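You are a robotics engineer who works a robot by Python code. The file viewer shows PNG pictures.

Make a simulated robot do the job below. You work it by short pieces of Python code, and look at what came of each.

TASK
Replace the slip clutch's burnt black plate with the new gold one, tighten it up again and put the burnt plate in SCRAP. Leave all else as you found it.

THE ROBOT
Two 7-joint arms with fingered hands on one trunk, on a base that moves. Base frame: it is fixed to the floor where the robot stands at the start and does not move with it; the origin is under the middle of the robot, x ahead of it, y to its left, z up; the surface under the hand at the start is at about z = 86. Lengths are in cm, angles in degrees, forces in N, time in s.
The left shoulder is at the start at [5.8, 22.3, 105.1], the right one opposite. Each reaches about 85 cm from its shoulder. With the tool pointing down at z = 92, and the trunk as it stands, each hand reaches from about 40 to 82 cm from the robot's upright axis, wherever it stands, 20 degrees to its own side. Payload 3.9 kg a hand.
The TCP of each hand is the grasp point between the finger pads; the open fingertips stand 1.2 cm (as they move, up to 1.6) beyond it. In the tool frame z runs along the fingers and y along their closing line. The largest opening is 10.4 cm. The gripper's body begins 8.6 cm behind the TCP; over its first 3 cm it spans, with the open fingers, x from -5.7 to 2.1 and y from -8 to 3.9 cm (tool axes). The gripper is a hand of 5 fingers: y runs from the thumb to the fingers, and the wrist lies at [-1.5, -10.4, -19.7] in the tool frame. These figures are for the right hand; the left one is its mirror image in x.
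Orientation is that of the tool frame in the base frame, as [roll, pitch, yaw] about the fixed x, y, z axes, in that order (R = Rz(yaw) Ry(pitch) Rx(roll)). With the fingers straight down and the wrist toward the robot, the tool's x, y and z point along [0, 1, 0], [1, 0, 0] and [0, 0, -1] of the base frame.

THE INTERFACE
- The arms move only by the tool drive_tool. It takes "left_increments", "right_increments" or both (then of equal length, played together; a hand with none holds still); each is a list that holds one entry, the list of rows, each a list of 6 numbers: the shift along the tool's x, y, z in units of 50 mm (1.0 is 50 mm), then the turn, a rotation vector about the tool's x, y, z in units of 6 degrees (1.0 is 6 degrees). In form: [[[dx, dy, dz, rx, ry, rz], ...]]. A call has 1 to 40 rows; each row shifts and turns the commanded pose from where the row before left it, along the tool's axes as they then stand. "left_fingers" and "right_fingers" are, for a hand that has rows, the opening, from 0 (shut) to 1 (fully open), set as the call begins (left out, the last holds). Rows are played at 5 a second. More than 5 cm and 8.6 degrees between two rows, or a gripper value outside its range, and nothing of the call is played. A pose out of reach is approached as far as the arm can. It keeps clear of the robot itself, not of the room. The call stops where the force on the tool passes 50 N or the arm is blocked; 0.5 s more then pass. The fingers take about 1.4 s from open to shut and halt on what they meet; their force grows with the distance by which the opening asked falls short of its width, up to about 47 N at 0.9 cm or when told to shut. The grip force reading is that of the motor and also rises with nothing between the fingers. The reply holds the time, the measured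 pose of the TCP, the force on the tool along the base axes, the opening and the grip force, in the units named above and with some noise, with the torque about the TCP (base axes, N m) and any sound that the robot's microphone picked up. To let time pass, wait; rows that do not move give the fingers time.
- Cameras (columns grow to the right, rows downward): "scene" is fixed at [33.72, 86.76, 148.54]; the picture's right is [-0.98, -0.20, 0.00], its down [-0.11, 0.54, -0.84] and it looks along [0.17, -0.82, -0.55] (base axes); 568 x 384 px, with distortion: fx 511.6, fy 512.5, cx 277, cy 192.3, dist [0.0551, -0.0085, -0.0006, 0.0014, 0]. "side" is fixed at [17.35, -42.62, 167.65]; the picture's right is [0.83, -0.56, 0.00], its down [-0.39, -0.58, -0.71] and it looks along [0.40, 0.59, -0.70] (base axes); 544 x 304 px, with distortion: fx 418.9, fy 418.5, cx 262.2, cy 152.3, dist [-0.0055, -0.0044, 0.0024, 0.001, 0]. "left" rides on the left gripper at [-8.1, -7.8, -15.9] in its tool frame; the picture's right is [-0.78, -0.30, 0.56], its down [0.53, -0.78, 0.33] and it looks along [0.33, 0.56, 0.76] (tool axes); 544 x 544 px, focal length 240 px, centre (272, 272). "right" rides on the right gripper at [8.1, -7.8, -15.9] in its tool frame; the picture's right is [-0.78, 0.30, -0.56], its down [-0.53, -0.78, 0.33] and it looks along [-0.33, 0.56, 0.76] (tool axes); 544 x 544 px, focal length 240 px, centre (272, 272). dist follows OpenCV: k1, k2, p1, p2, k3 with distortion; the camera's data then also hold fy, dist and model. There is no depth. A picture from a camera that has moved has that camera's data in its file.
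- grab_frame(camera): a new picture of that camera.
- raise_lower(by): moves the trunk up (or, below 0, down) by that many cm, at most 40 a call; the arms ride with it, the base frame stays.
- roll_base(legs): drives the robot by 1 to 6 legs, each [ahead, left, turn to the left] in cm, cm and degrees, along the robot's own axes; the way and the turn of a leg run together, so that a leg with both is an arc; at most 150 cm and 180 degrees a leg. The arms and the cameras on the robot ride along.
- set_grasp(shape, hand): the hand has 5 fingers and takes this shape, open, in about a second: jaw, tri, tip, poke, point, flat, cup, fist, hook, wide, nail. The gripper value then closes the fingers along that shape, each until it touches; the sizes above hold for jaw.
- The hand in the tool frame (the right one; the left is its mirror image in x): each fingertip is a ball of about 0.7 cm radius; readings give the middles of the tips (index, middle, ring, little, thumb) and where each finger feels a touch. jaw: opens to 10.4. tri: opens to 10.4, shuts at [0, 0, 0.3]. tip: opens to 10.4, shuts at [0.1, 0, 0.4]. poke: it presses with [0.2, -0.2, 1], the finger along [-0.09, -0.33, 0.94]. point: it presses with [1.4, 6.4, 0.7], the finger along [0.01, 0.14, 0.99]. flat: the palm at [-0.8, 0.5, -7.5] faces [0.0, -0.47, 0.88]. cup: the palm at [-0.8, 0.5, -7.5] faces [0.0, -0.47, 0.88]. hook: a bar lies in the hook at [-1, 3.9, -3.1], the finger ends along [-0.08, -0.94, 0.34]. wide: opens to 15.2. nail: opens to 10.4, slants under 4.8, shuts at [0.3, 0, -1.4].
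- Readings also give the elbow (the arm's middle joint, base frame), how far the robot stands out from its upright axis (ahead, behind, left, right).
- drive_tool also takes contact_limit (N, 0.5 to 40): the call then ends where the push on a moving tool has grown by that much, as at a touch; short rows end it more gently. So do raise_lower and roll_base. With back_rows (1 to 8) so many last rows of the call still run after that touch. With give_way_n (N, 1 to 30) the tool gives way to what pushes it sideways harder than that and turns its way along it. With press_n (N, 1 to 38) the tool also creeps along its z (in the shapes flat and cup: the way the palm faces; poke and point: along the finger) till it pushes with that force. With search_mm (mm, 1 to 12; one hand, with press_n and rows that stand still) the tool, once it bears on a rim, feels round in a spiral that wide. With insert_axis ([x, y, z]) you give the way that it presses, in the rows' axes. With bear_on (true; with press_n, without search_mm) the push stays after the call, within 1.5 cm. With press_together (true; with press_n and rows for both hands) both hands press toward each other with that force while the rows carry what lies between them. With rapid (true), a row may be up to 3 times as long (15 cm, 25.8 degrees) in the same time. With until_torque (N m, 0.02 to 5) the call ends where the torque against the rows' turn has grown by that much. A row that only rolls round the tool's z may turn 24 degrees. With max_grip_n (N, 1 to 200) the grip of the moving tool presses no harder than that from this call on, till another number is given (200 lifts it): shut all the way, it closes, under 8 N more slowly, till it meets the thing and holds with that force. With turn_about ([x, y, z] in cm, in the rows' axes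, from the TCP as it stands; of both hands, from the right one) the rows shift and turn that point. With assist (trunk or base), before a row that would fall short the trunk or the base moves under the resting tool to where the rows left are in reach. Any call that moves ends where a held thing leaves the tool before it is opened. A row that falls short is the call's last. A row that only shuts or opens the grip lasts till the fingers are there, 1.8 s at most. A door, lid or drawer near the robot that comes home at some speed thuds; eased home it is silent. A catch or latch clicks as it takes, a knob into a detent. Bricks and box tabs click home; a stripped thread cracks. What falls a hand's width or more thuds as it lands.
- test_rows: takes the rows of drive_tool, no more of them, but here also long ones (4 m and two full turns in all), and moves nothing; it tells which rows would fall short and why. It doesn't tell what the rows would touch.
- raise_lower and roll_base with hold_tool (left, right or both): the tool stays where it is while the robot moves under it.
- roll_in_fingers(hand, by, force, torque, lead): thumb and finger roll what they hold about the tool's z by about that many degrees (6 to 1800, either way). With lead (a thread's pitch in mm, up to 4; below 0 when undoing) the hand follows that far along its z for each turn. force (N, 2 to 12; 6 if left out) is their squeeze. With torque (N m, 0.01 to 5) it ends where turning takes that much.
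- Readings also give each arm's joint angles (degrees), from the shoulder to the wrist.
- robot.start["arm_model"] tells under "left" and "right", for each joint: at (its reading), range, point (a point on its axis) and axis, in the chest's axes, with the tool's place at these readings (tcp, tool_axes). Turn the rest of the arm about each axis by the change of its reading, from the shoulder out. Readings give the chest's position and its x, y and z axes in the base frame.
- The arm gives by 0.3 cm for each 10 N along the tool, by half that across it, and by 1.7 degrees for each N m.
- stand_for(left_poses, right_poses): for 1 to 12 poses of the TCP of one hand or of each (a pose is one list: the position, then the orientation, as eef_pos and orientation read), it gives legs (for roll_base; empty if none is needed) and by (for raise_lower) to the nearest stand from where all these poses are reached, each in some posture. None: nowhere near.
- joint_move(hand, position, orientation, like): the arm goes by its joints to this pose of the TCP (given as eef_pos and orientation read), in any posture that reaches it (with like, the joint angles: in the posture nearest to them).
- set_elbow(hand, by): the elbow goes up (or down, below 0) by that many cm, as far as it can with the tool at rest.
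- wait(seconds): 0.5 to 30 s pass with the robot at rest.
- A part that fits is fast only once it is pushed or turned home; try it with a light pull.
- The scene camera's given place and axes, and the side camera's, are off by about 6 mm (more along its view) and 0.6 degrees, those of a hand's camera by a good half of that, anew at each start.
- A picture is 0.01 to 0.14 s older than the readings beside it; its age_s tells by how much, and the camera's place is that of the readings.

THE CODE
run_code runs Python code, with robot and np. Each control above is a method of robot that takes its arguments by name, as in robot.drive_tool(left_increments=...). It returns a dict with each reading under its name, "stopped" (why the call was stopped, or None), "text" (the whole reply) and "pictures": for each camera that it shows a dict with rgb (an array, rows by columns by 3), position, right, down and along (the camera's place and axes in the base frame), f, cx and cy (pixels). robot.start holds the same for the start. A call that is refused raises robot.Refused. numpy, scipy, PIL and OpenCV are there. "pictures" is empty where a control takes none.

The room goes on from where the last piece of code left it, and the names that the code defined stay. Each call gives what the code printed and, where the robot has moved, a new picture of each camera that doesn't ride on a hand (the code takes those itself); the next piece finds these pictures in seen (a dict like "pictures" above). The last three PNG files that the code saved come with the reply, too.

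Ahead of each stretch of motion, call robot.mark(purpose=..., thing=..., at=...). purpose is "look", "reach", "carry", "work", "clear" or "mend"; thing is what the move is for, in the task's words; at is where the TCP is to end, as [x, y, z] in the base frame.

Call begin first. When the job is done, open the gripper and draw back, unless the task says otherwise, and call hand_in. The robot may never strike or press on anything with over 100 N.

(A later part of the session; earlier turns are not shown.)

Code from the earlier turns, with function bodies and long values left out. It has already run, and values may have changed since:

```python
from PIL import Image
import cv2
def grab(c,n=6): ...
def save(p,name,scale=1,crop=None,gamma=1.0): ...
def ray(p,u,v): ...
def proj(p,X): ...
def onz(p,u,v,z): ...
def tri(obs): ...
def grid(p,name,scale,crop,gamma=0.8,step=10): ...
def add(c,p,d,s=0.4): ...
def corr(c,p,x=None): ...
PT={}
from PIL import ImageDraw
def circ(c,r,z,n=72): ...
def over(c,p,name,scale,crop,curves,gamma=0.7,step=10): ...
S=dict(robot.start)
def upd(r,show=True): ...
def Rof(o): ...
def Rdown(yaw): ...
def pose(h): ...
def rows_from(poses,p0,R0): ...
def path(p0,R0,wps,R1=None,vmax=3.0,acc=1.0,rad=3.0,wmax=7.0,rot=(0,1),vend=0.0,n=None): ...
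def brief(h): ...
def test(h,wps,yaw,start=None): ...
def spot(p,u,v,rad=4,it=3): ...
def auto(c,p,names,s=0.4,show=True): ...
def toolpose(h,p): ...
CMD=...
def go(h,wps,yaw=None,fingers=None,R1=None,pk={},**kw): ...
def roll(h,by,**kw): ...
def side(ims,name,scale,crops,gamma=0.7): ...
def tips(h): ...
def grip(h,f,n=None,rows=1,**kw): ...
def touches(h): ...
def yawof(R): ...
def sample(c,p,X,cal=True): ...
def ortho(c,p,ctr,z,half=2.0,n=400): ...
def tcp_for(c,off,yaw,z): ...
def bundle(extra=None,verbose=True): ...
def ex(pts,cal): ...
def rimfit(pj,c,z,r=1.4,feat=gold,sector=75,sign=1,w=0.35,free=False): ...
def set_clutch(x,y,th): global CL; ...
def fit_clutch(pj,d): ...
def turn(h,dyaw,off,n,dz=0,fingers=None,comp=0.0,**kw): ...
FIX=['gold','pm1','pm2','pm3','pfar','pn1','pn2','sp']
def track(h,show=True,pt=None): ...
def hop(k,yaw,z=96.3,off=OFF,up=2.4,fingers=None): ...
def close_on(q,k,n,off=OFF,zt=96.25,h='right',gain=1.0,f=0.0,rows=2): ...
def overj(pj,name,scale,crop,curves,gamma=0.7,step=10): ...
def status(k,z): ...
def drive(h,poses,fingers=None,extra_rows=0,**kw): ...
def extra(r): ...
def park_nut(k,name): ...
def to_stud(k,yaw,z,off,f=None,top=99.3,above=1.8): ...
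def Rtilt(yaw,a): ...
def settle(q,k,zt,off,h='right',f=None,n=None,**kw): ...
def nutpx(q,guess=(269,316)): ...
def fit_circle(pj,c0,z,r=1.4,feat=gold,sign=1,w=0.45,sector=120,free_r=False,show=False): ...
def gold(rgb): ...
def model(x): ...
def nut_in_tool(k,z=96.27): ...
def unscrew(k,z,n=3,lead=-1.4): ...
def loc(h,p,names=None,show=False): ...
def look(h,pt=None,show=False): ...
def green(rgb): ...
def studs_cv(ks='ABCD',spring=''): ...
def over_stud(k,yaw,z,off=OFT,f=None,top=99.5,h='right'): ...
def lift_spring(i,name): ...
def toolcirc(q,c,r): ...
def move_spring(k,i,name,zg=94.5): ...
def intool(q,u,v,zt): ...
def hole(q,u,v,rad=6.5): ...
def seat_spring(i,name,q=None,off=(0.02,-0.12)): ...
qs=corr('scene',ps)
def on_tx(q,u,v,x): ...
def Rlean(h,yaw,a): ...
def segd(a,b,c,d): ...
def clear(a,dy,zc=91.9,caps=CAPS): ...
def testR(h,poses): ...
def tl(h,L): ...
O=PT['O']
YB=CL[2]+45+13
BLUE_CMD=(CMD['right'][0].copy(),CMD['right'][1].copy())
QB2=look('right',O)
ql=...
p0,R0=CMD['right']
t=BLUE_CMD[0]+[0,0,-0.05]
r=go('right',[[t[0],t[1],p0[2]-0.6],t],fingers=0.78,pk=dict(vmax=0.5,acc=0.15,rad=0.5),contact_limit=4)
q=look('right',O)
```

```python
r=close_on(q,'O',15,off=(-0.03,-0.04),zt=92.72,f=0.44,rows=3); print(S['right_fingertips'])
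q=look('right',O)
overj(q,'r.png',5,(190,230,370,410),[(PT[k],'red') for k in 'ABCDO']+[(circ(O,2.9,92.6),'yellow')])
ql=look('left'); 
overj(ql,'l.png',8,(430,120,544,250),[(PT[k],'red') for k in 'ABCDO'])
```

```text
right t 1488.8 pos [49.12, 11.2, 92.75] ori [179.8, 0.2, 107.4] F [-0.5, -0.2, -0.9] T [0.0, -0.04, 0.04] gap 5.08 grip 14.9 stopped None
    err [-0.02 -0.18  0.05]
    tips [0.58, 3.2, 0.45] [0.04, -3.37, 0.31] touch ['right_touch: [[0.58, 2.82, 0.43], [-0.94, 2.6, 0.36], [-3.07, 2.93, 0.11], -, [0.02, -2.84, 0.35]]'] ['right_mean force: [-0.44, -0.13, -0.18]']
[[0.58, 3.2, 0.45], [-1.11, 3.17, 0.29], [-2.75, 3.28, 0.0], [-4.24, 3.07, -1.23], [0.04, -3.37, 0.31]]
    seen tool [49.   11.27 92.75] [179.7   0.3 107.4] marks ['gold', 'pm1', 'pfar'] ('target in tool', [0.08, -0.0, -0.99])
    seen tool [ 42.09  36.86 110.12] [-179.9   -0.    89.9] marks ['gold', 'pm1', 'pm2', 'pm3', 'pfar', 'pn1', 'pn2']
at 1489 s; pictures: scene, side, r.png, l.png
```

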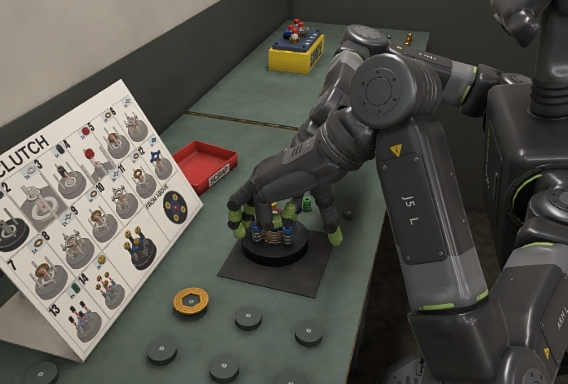

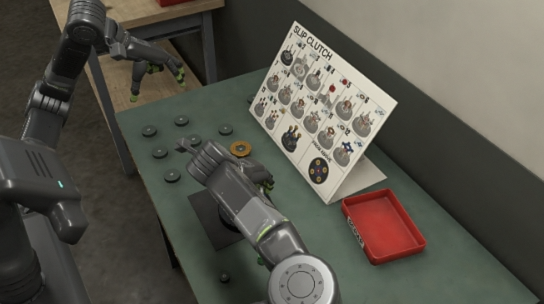

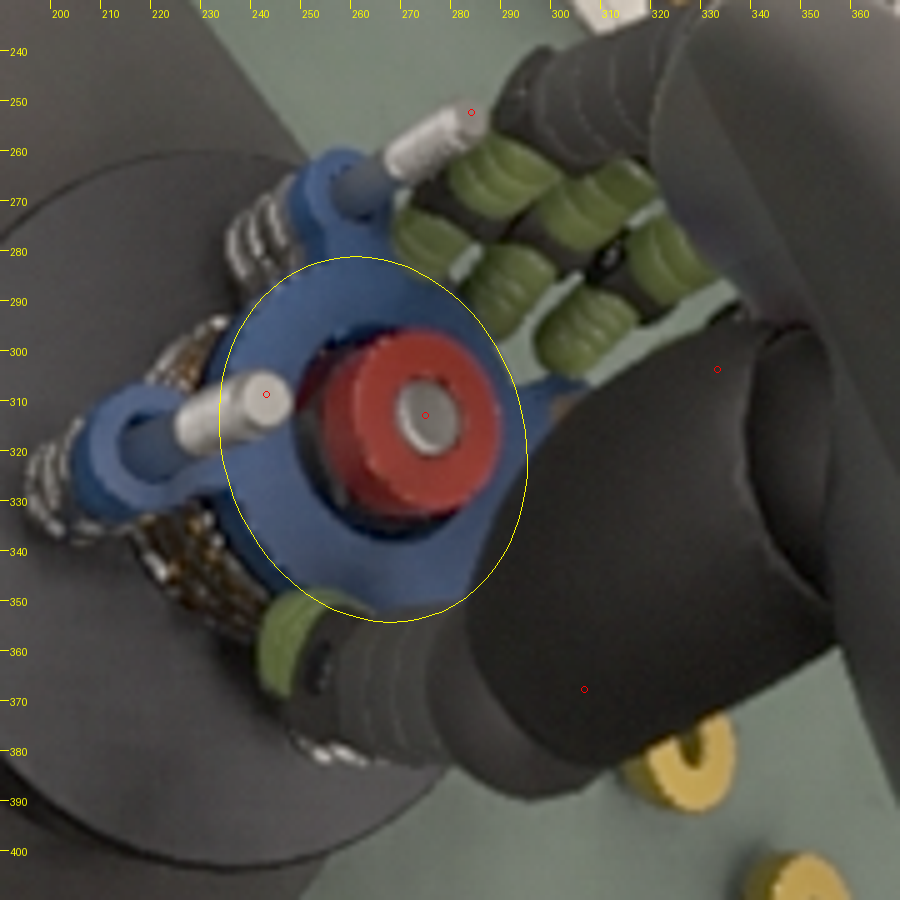

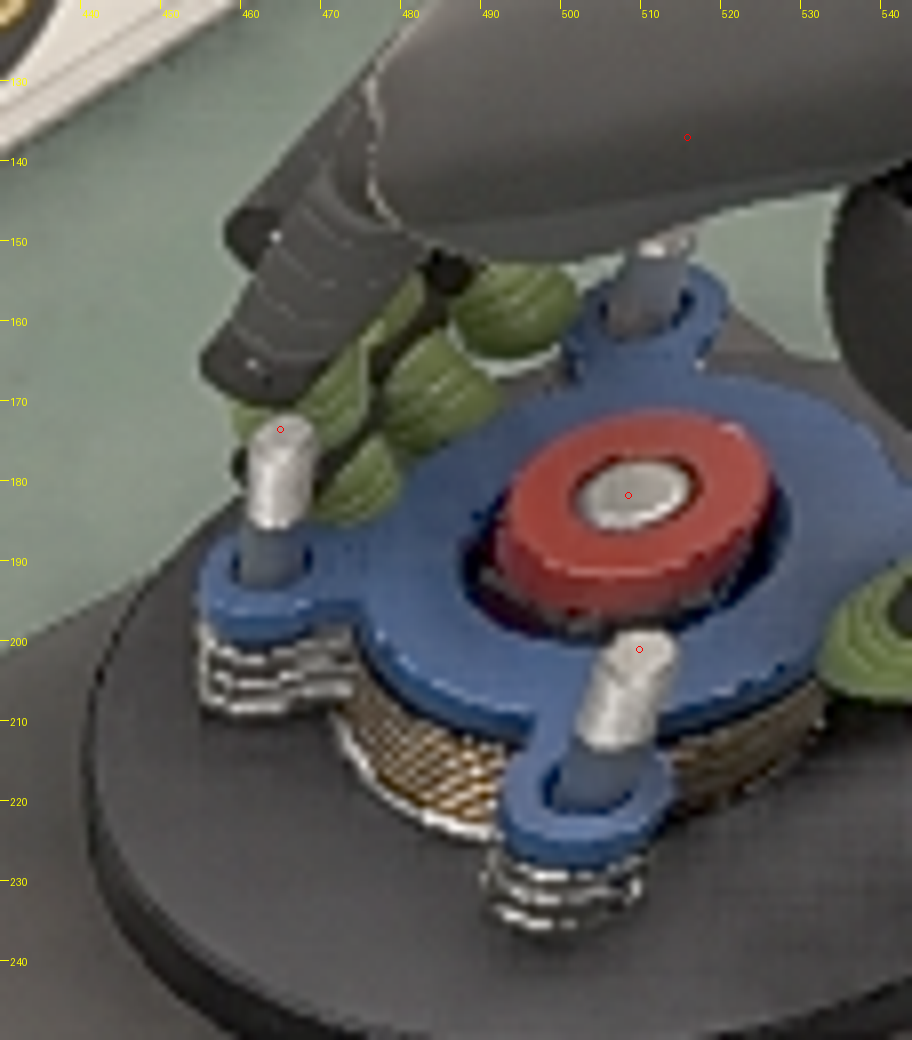

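```python
QB0=q; BLUE_CMD=(CMD['right'][0].copy(),CMD['right'][1].copy()); BLUE_POSE=pose('right')
robot.mark(purpose='carry',thing='blue pressure plate off the studs',at=[43.0,-28.0,99.5])
p0,R0=CMD['right']
r=go('right',[p0+[0,0,1.5]],pk=dict(vmax=0.35,acc=0.15,vend=0.1),contact_limit=6); tips('right')
QB1=q=look('right',O)
overj(q,'r.png',5,(190,230,370,410),[(PT[k],'red') for k in 'ABCDO'])
ql=look('left'); 
overj(ql,'l.png',8,(430,120,544,250),[(PT[k],'red') for k in 'ABCDO'])
```

```text
right t 1490.5 pos [49.16, 11.34, 94.2] ori [179.8, 0.3, 107.5] F [-1.4, 0.8, -1.9] T [-0.04, -0.01, 0.1] gap 4.96 grip 14.7 stopped None
    err [ 0.02 -0.04  0.  ]
    tips [0.58, 3.2, 0.45] [-0.12, -3.5, 0.32] touch ['right_touch: [[0.47, 2.69, 0.41], [-1.02, 2.57, 0.2], [-2.95, 2.84, -0.01], -, [0.03, -2.94, 0.29]]'] []
    seen tool [49.1  11.33 94.11] [179.8   0.3 107.3] marks ['gold', 'pm1', 'pfar'] ('target in tool', [0.06, -0.12, 0.38])
    seen tool [ 42.12  36.89 110.1 ] [-179.9   -0.    89.9] marks ['gold', 'pm1', 'pm2', 'pm3', 'pfar', 'pn1', 'pn2']
at 1491 s; pictures: scene, side, r.png, l.png
```

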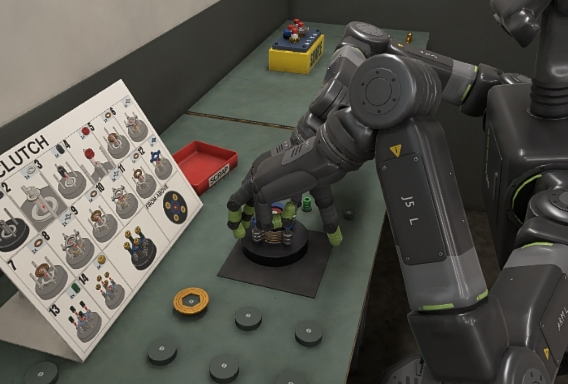

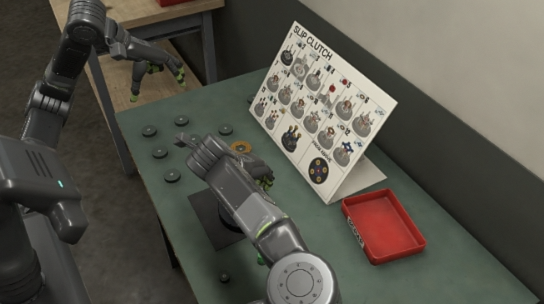

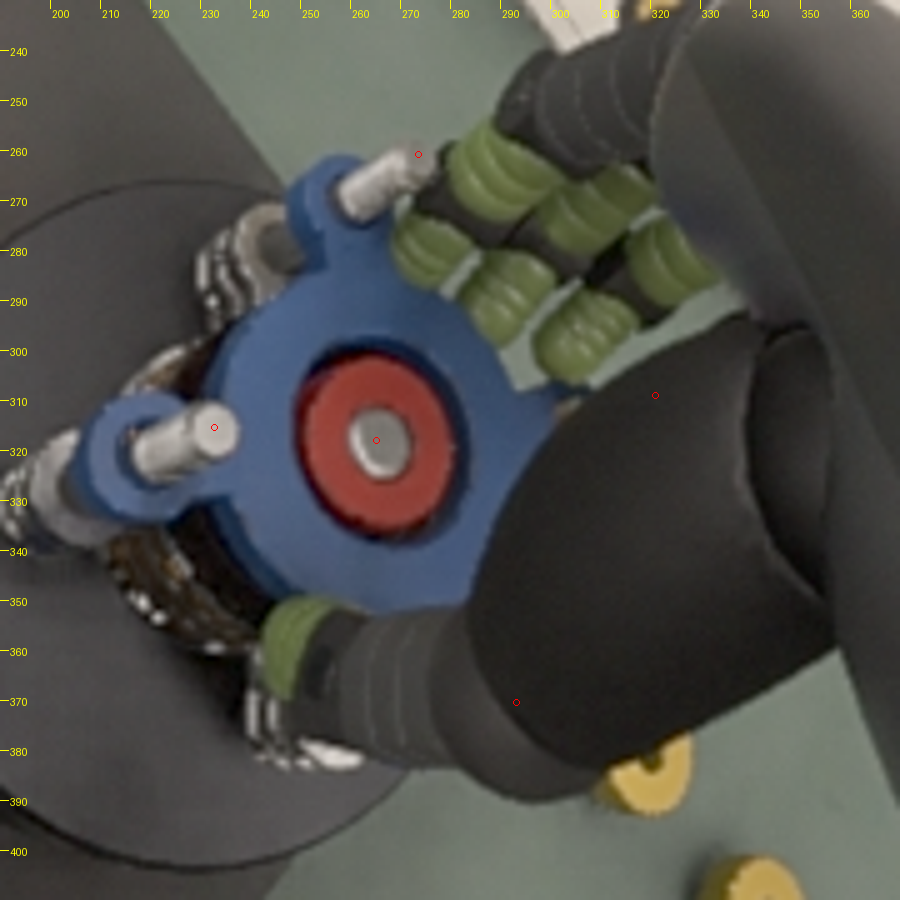

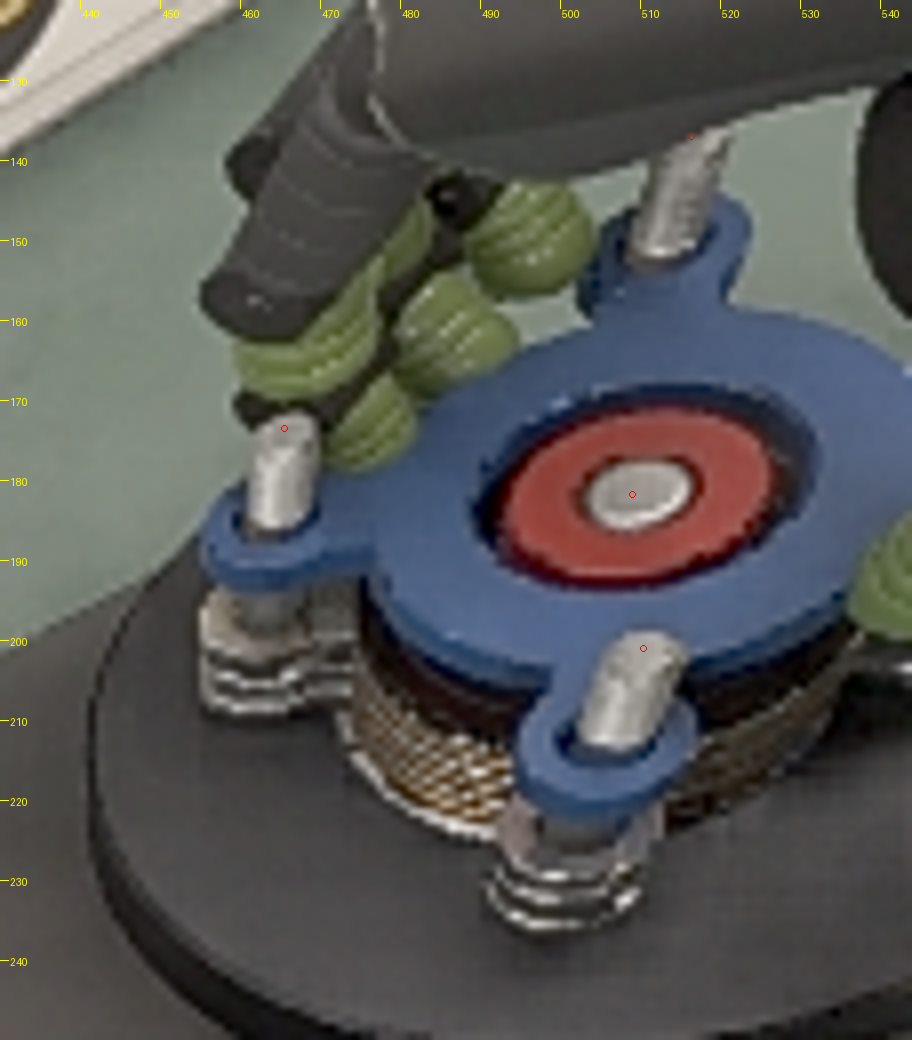

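```python
p0,R0=CMD['right']
r=go('right',[p0+[0,0,3.1]],pk=dict(vmax=0.45,acc=0.25,vend=0.2),contact_limit=6,extra_rows=1); tips('right')
QB2=look('right',O); BLUE_CMD2=(CMD['right'][0].copy(),CMD['right'][1].copy()); BLUE_POSE2=pose('right')
QB2L=look('left')
overj(QB2,'r.png',5,(170,230,350,410),[(PT[k],'red') for k in 'ABCDO'])
overj(QB2L,'l.png',8,(430,100,544,250),[(PT[k],'red') for k in 'ABCDO'])
```

```text
right t 1492.5 pos [49.18, 11.37, 97.43] ori [179.8, 0.2, 107.4] F [-0.4, -0.6, -2.3] T [0.0, 0.01, 0.0] gap 4.96 grip 15.2 stopped None
    err [ 0.04 -0.01  0.13]
    tips [0.58, 3.2, 0.45] [0.02, -3.52, 0.4] touch ['right_touch: [[0.52, 2.72, 0.33], [-0.91, 2.57, 0.33], [-2.92, 2.71, 0.04], -, [0.05, -2.95, 0.29]]'] []
    seen tool [49.12 11.53 97.36] [179.8   0.2 107.2] marks ['gold', 'pfar'] ('target in tool', [-0.12, -0.21, 3.63])
    seen tool [ 42.13  36.9  110.09] [-179.9   -0.    89.9] marks ['gold', 'pm1', 'pm2', 'pm3', 'pfar', 'pn1', 'pn2']
at 1493 s; pictures: scene, side, r.png, l.png
```

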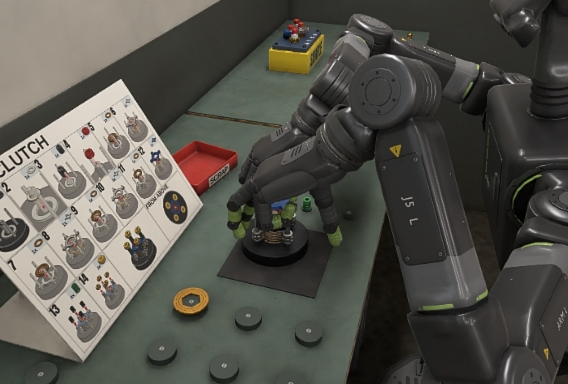

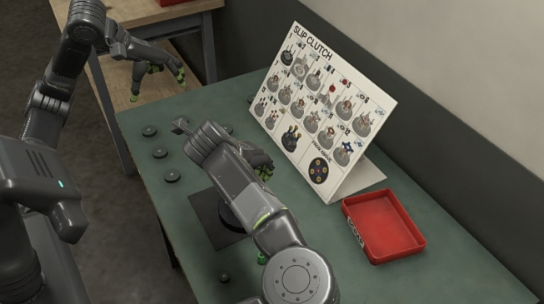

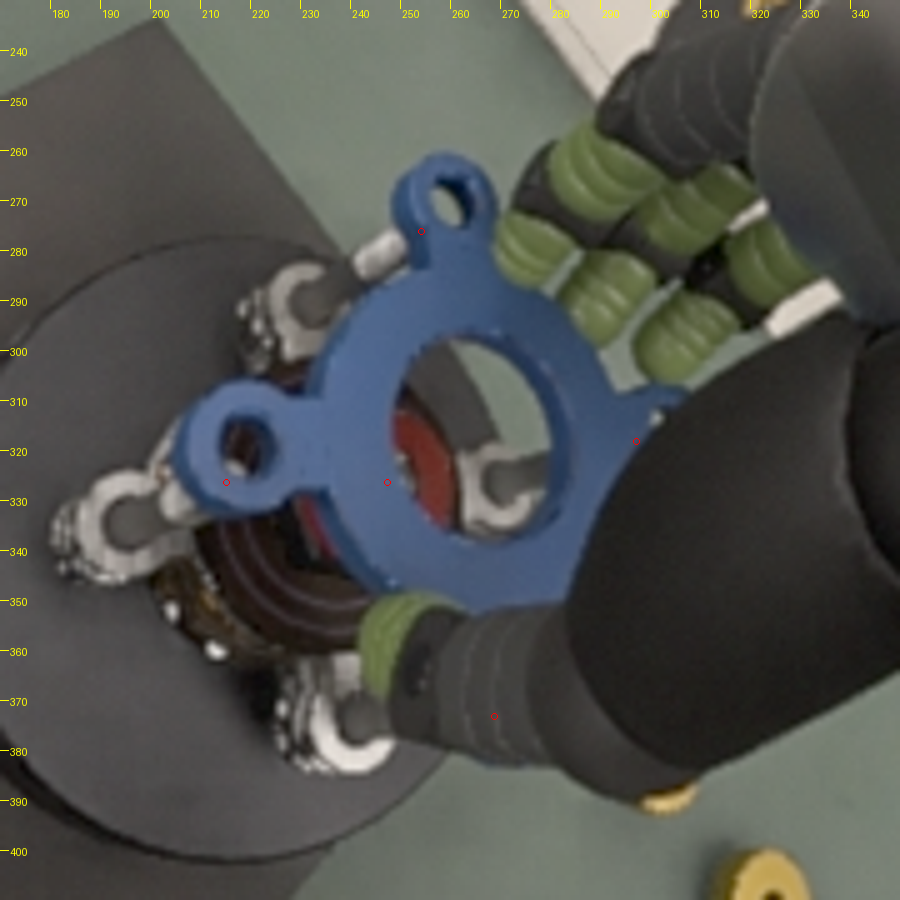

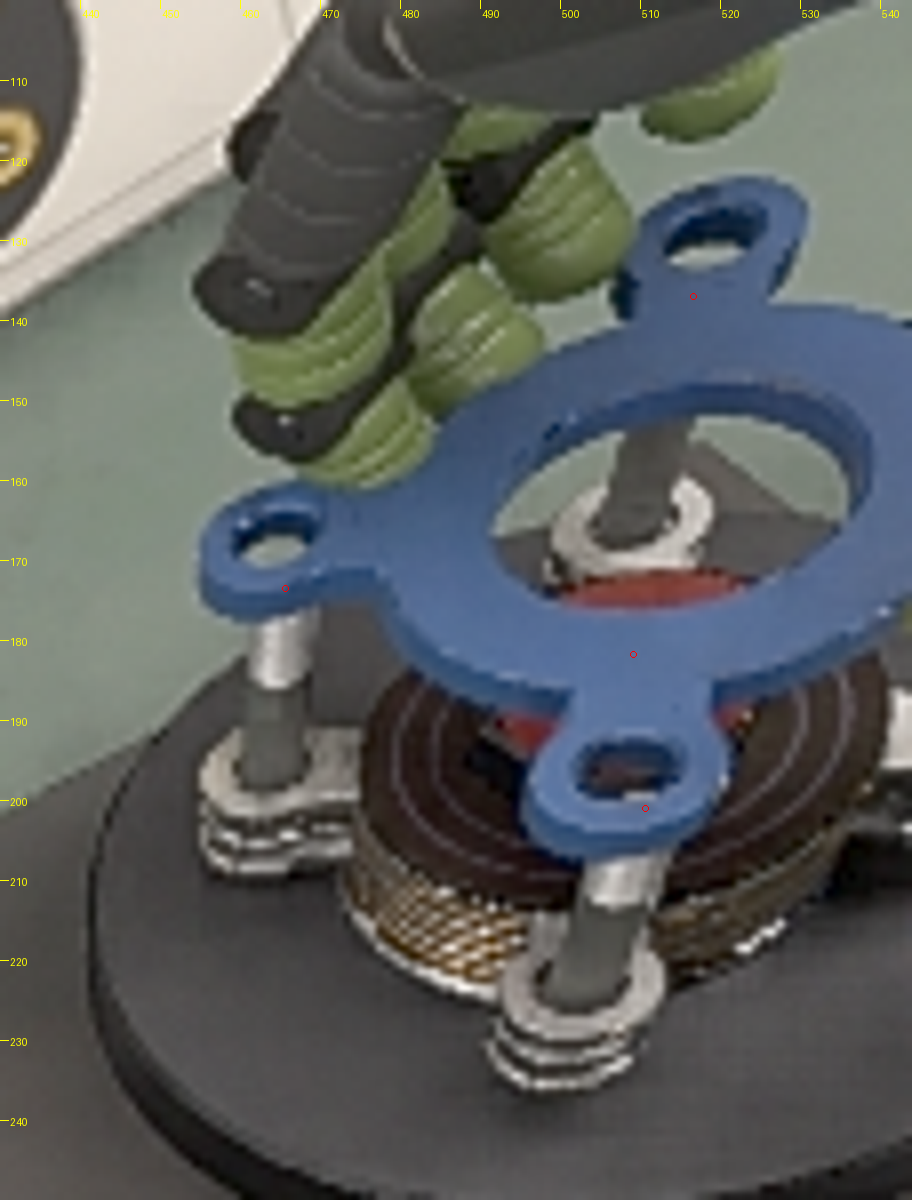

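```python
print('seam',np.round(onz(qs,310,131,86),1),np.round(onz(qs,190,113,86),1),'gear',np.round(onz(qs,321,107,86.5),1))
robot.mark(purpose='carry',thing='blue pressure plate, held aside',at=[45.0,-31.0,91.0])
p0,R0=CMD['right']
r=go('right',[p0+[0,0,2.0],[45.5,-24,98.0],[45,-31,91.0]],pk=dict(vmax=3,acc=0.5,rad=4)); tips('right')
pl=grab('left',8); ql,tp,tR=loc('left',pl,FIX); ql['rgb']=pl['rgb']
overj(ql,'l.png',10,(440,150,544,245),[(PT[k],'red') for k in 'ABCDO'],gamma=0.5)
pd=grab('side',10); qd=corr('side',pd)
overj(qd,'d.png',14,(212,165,282,235),[(PT[k],'red') for k in 'ABCDO'],gamma=0.5)
QB3=look('right'); overj(QB3,'r.png',5,(170,230,350,410),[])
```

```text
seam [ 49.6 -38.8  86. ] [ 85.4 -42.7  86. ] gear [ 48.7 -54.2  86.5]
right t 1497.9 pos [45.17, -30.95, 91.26] ori [179.8, 0.1, 107.4] F [-0.4, -0.4, -1.8] T [0.01, -0.02, 0.04] gap 4.89 grip 15.1 stopped None
    err [0.17 0.05 0.26]
    tips [0.58, 3.2, 0.45] [0.0, -3.45, 0.3] touch ['right_touch: [[0.58, 2.73, 0.4], [-1.03, 2.67, 0.42], [-3.02, 2.7, 0.13], -, [0.0, -2.93, 0.23]]'] []
    seen tool [ 45.1  -30.99  91.12] [1.799e+02 1.000e-01 1.073e+02] marks []
at 1498 s; pictures: scene, side, l.png, d.png, r.png
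```

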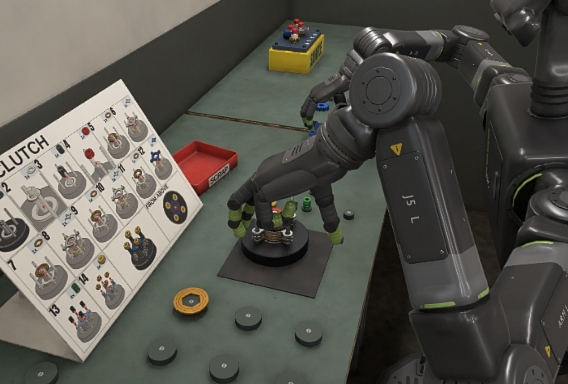

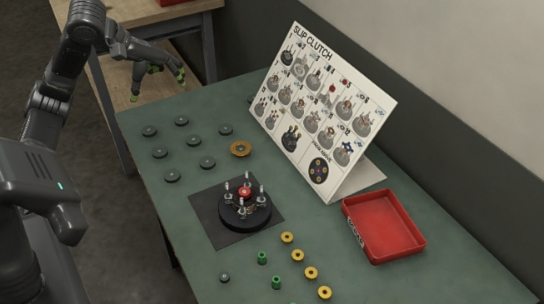

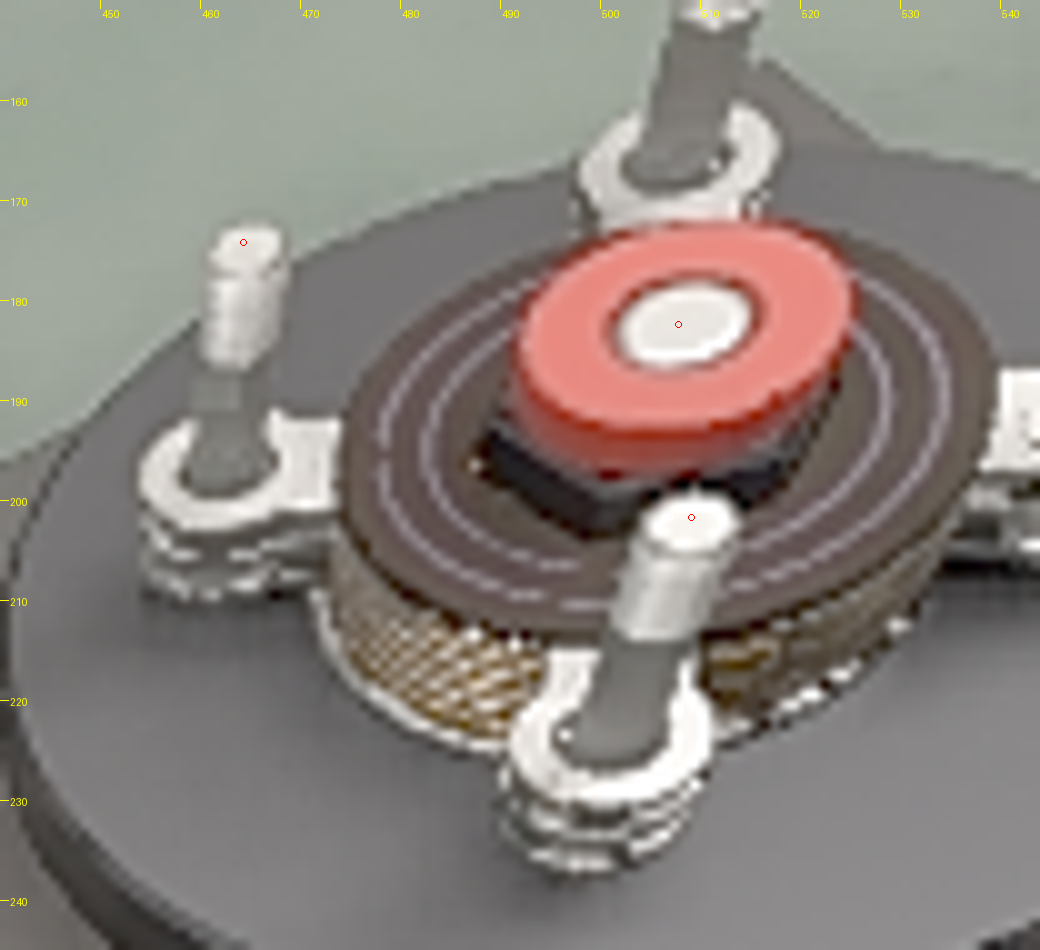

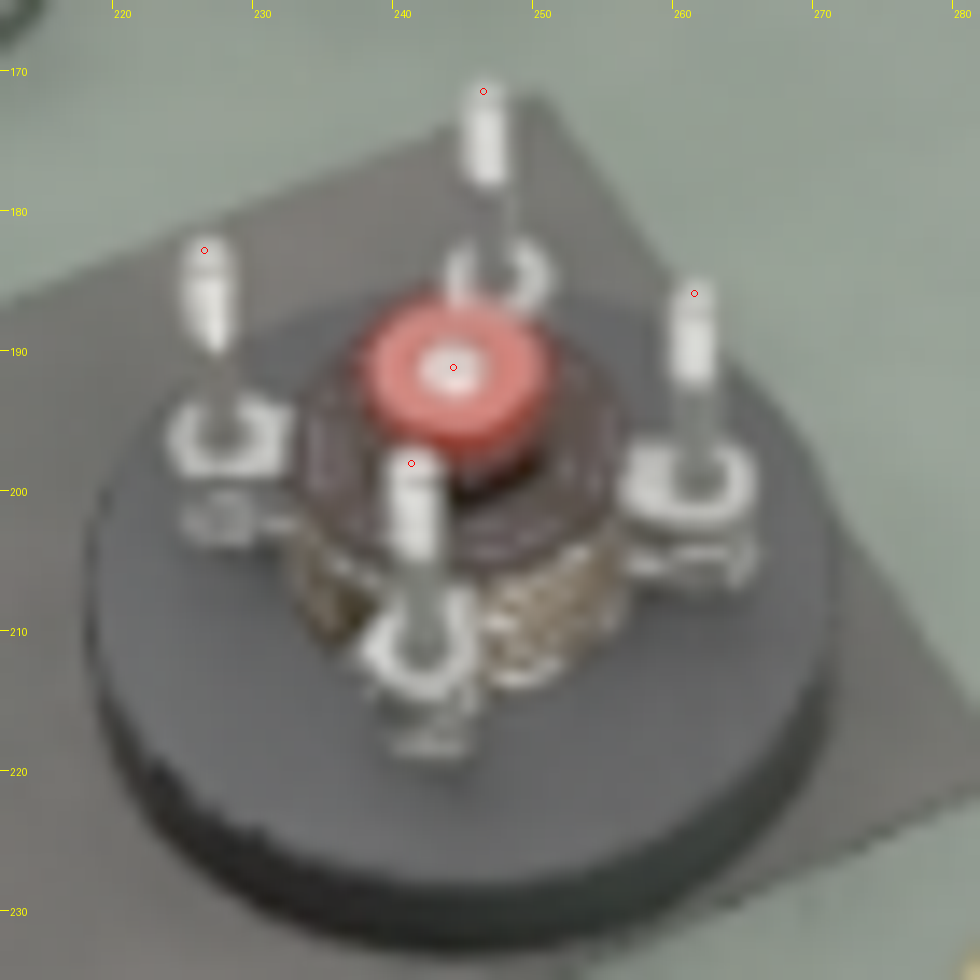

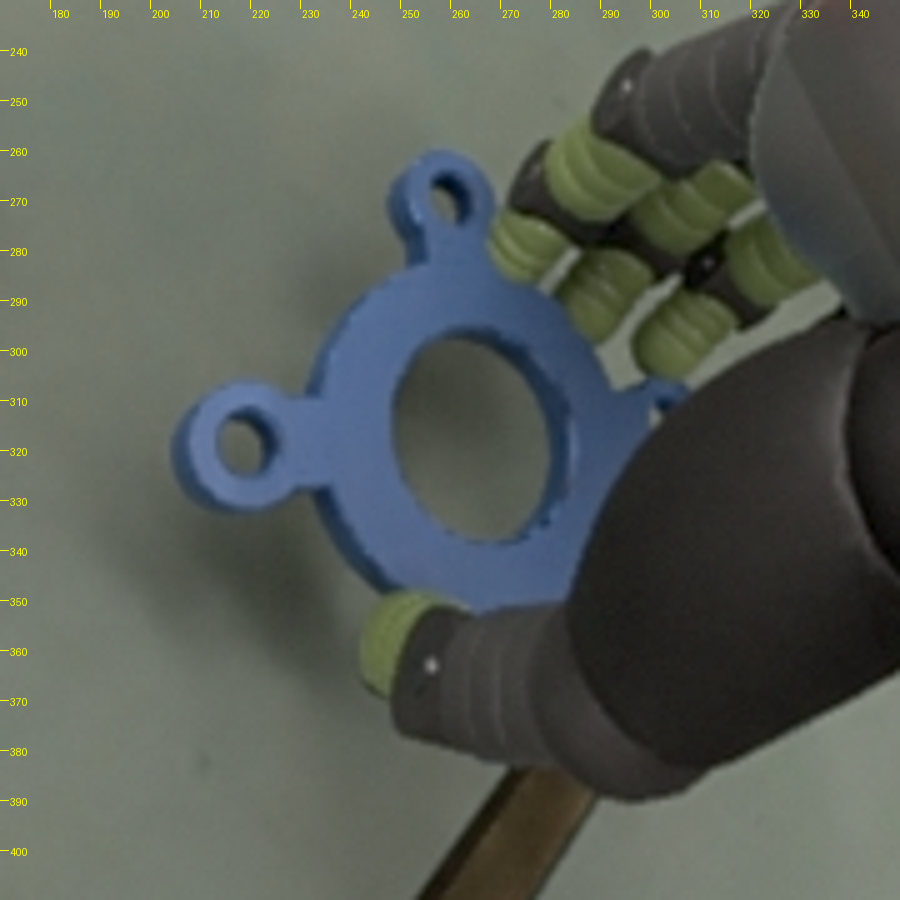

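```python
def rectify(pj,c,z,half=3.6,n=720,gamma=0.6,name=None):
    xs=np.linspace(-half,half,n)
    X=np.stack([c[0]+np.tile(xs,(n,1)),c[1]-np.tile(xs[:,None],(1,n)),np.full((n,n),z)],-1)
    uv=proj(pj,X.reshape(-1,3)).reshape(n,n,2).astype(np.float32)-0.5
    im=cv2.remap(pj['rgb'].astype(np.float32),uv[...,0],uv[...,1],cv2.INTER_CUBIC)
    return Image.fromarray((255*(np.clip(im,0,255)/255)**gamma).astype(np.uint8))
def drawon(im,half,shapes):
    d=ImageDraw.Draw(im); n=im.width; k=n/(2*half)
    for P,col in shapes: d.line([(n/2+x*k,n/2-y*k) for x,y in P],fill=col,width=1)
    return im
def hexa(R,a,c=(0,0)): return [(c[0]+R*np.cos(np.radians(a+60*i)),c[1]+R*np.sin(np.radians(a+60*i))) for i in range(7)]
def ring(r,c=(0,0)): return [(c[0]+r*np.cos(t),c[1]+r*np.sin(t)) for t in np.linspace(0,2*np.pi,73)]
ims=[drawon(rectify(ql,O,z,n=540,gamma=0.5),3.6,[(ring(2.8),'yellow')]) for z in (91.9,92.1)]
ps=grab('scene',10); qs=corr('scene',ps)
G=PT['gold']
ims+=[drawon(rectify(p,G,87.35,n=540,gamma=0.8),3.6,[(ring(2.8),'red')]) for p in (ql,qs)]
W=Image.new('RGB',(1080,1080))
for i,im in enumerate(ims): W.paste(im,(540*(i%2),540*(i//2)))
W.save('w.png')
```

```text
at 1498 s; pictures: w.png
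```

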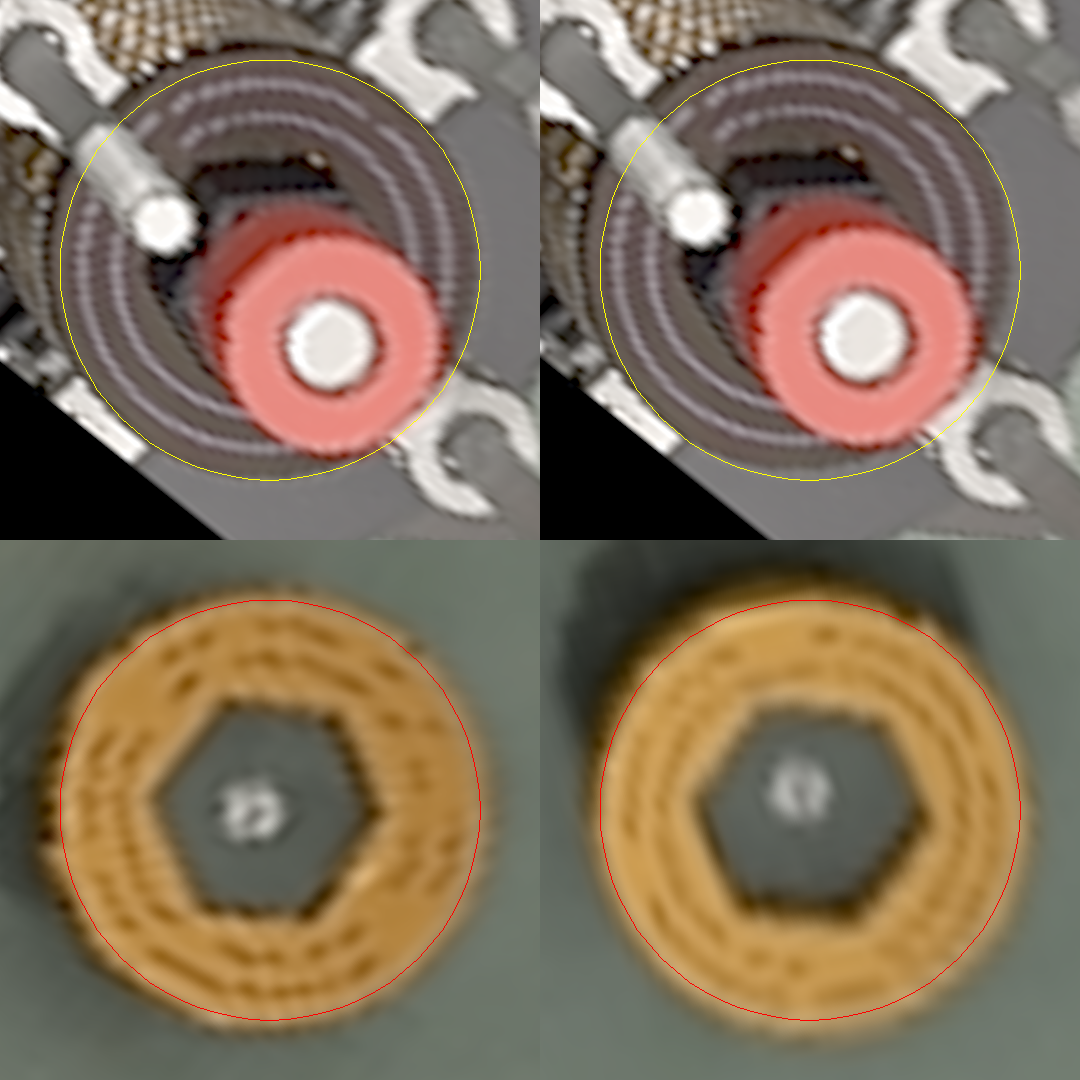

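```python
QL_bare=ql; QS_gold=qs; QD_bare=qd
YK=CL[2]+45-13
robot.mark(purpose='reach',thing='burnt black plate',at=[float(O[0]),float(O[1]),92.2])
r=upd(robot.set_grasp(shape='jaw',hand='left'))
r=go('left',[[47.5,15,102.5],[O[0],O[1],98.5]],YK,fingers=0.78,pk=dict(vmax=3,acc=0.6,rad=5,rot=(0.0,0.85)),extra_rows=1)
print(S['left_fingertips'])
q=look('left',O)
overj(q,'l.png',4,(140,190,410,460),[(PT[k],'red') for k in 'ABCDO']+[(circ(O,2.9,91.8),'yellow')])
W=Image.new('RGB',(1080,540))
for i,z in enumerate((91.8,92.6)): W.paste(drawon(rectify(q,O,z,n=540,gamma=0.5),3.6,[(ring(2.9),'yellow')]),(540*i,0))
W.save('w.png')
```

```text
left t 1502.9 pos [48.98, 11.22, 98.63] ori [-179.9, 0.0, 81.0] F [0.2, 0.6, -0.5] T [0.0, 0.03, 0.0] gap 8.15 grip 0.1 stopped None
    err [ 0.01 -0.13  0.13]
[[-0.59, 4.74, 0.42], [1.1, 4.77, 0.38], [2.71, 4.82, 0.02], [4.3, 4.86, -1.44], [0.0, -4.84, 0.26]]
    seen tool [48.99 11.12 98.82] [-1.80e+02 -1.00e-01  8.09e+01] marks ['pm1', 'pm2', 'pn2'] ('target in tool', [0.22, -0.05, 5.09])
at 1503 s; pictures: scene, side, l.png, w.png
```

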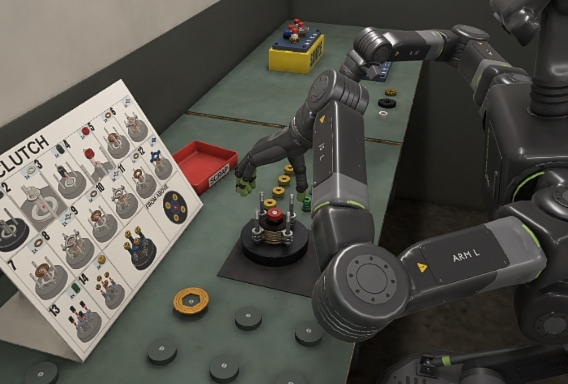

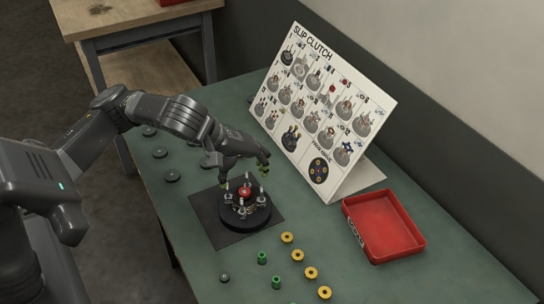

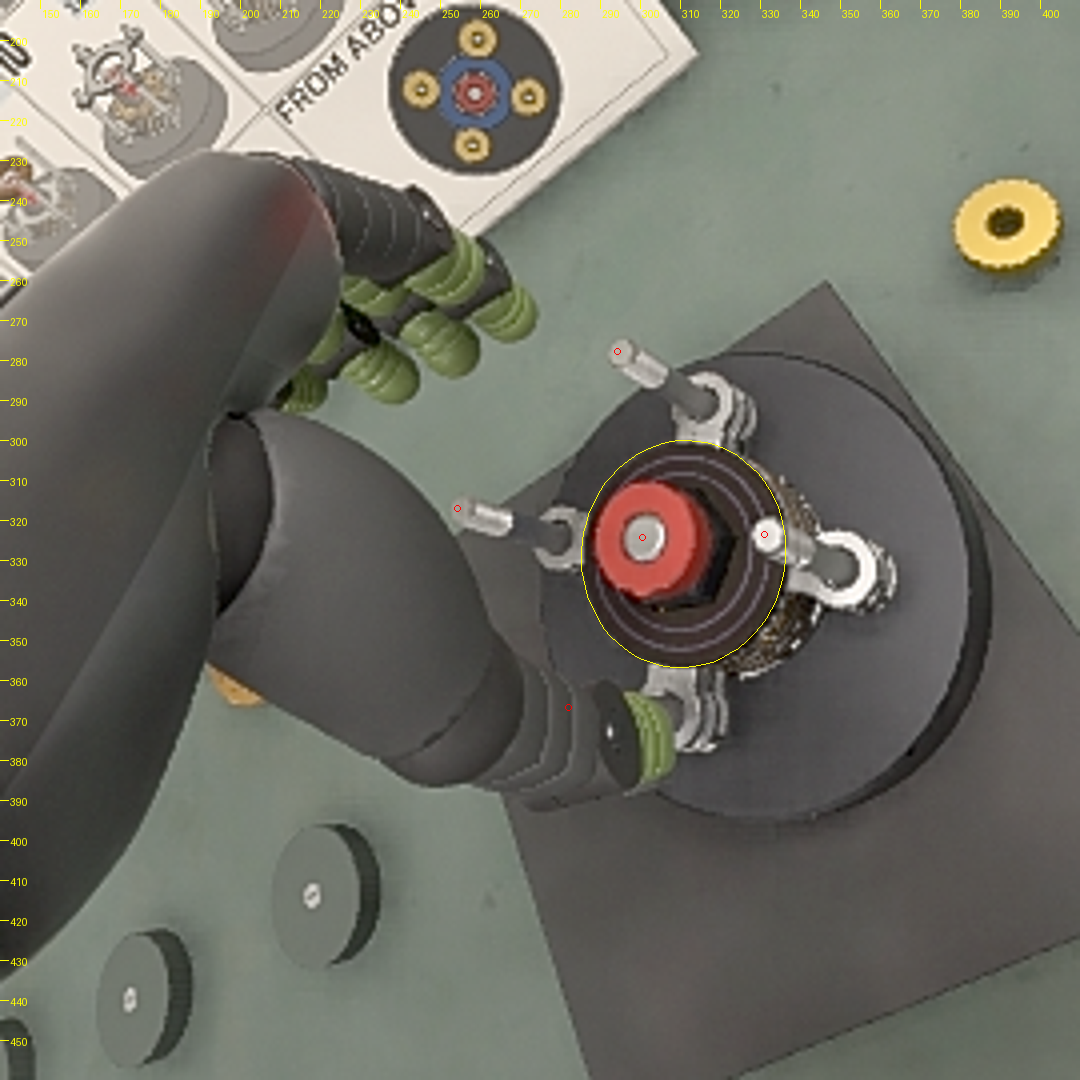

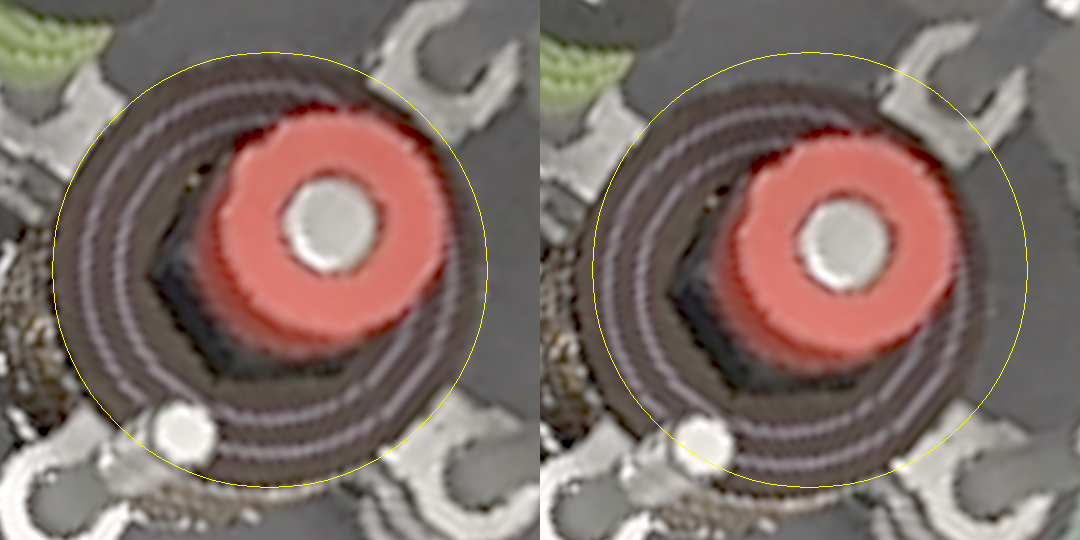

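```python
QK0=q
p0,R0=CMD['left']; pm=pose('left')[0]; pe=(pm+q['tp'])/2
tgt=tcp_for(O,(0.0,-0.03),YK,92.25)
d=tgt-pe
r=go('left',[p0+[d[0],d[1],-1.5],p0+d],pk=dict(vmax=0.5,acc=0.3,rad=1.0),contact_limit=4); print(S['left_fingertips'])
q=look('left',O)
pm,Rm=pose('left'); T=np.array(S['left_fingertips'])
overj(q,'l.png',5,(180,230,370,420),[(PT[k],'red') for k in 'ABCDO']+[(circ(O,2.9,91.8),'yellow')]+[(q['tp']+q['tR']@t,'cyan') for t in T])
ps=grab('scene',10); qs=corr('scene',ps); pd=grab('side',10); qd=corr('side',pd)
overj(qs,'s.png',12,(230,180,315,255),[(PT[k],'red') for k in 'ABCDO']+[(circ(O,2.9,91.8),'yellow')]+[(pm+Rm@t,'cyan') for t in T],gamma=0.55)
overj(qd,'d.png',14,(212,165,282,235),[(PT[k],'red') for k in 'ABCDO']+[(circ(O,2.9,91.8),'yellow')]+[(pm+Rm@t,'cyan') for t in T],gamma=0.55)
```

```text
left t 1506.3 pos [48.91, 11.4, 92.27] ori [-179.9, 0.0, 81.0] F [-0.3, -0.8, 1.0] T [0.0, 0.02, 0.0] gap 8.15 grip 0.0 stopped None
    err [-0.08 -0.12  0.24]
[[-0.59, 4.74, 0.42], [1.1, 4.77, 0.38], [2.71, 4.82, 0.02], [4.3, 4.86, -1.44], [0.0, -4.84, 0.26]]
    seen tool [48.97 11.33 92.37] [-180.    -0.    80.8] marks ['pm1'] ('target in tool', [0.02, -0.01, -1.36])
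at 1506 s; pictures: scene, side, l.png, s.png, d.png
```

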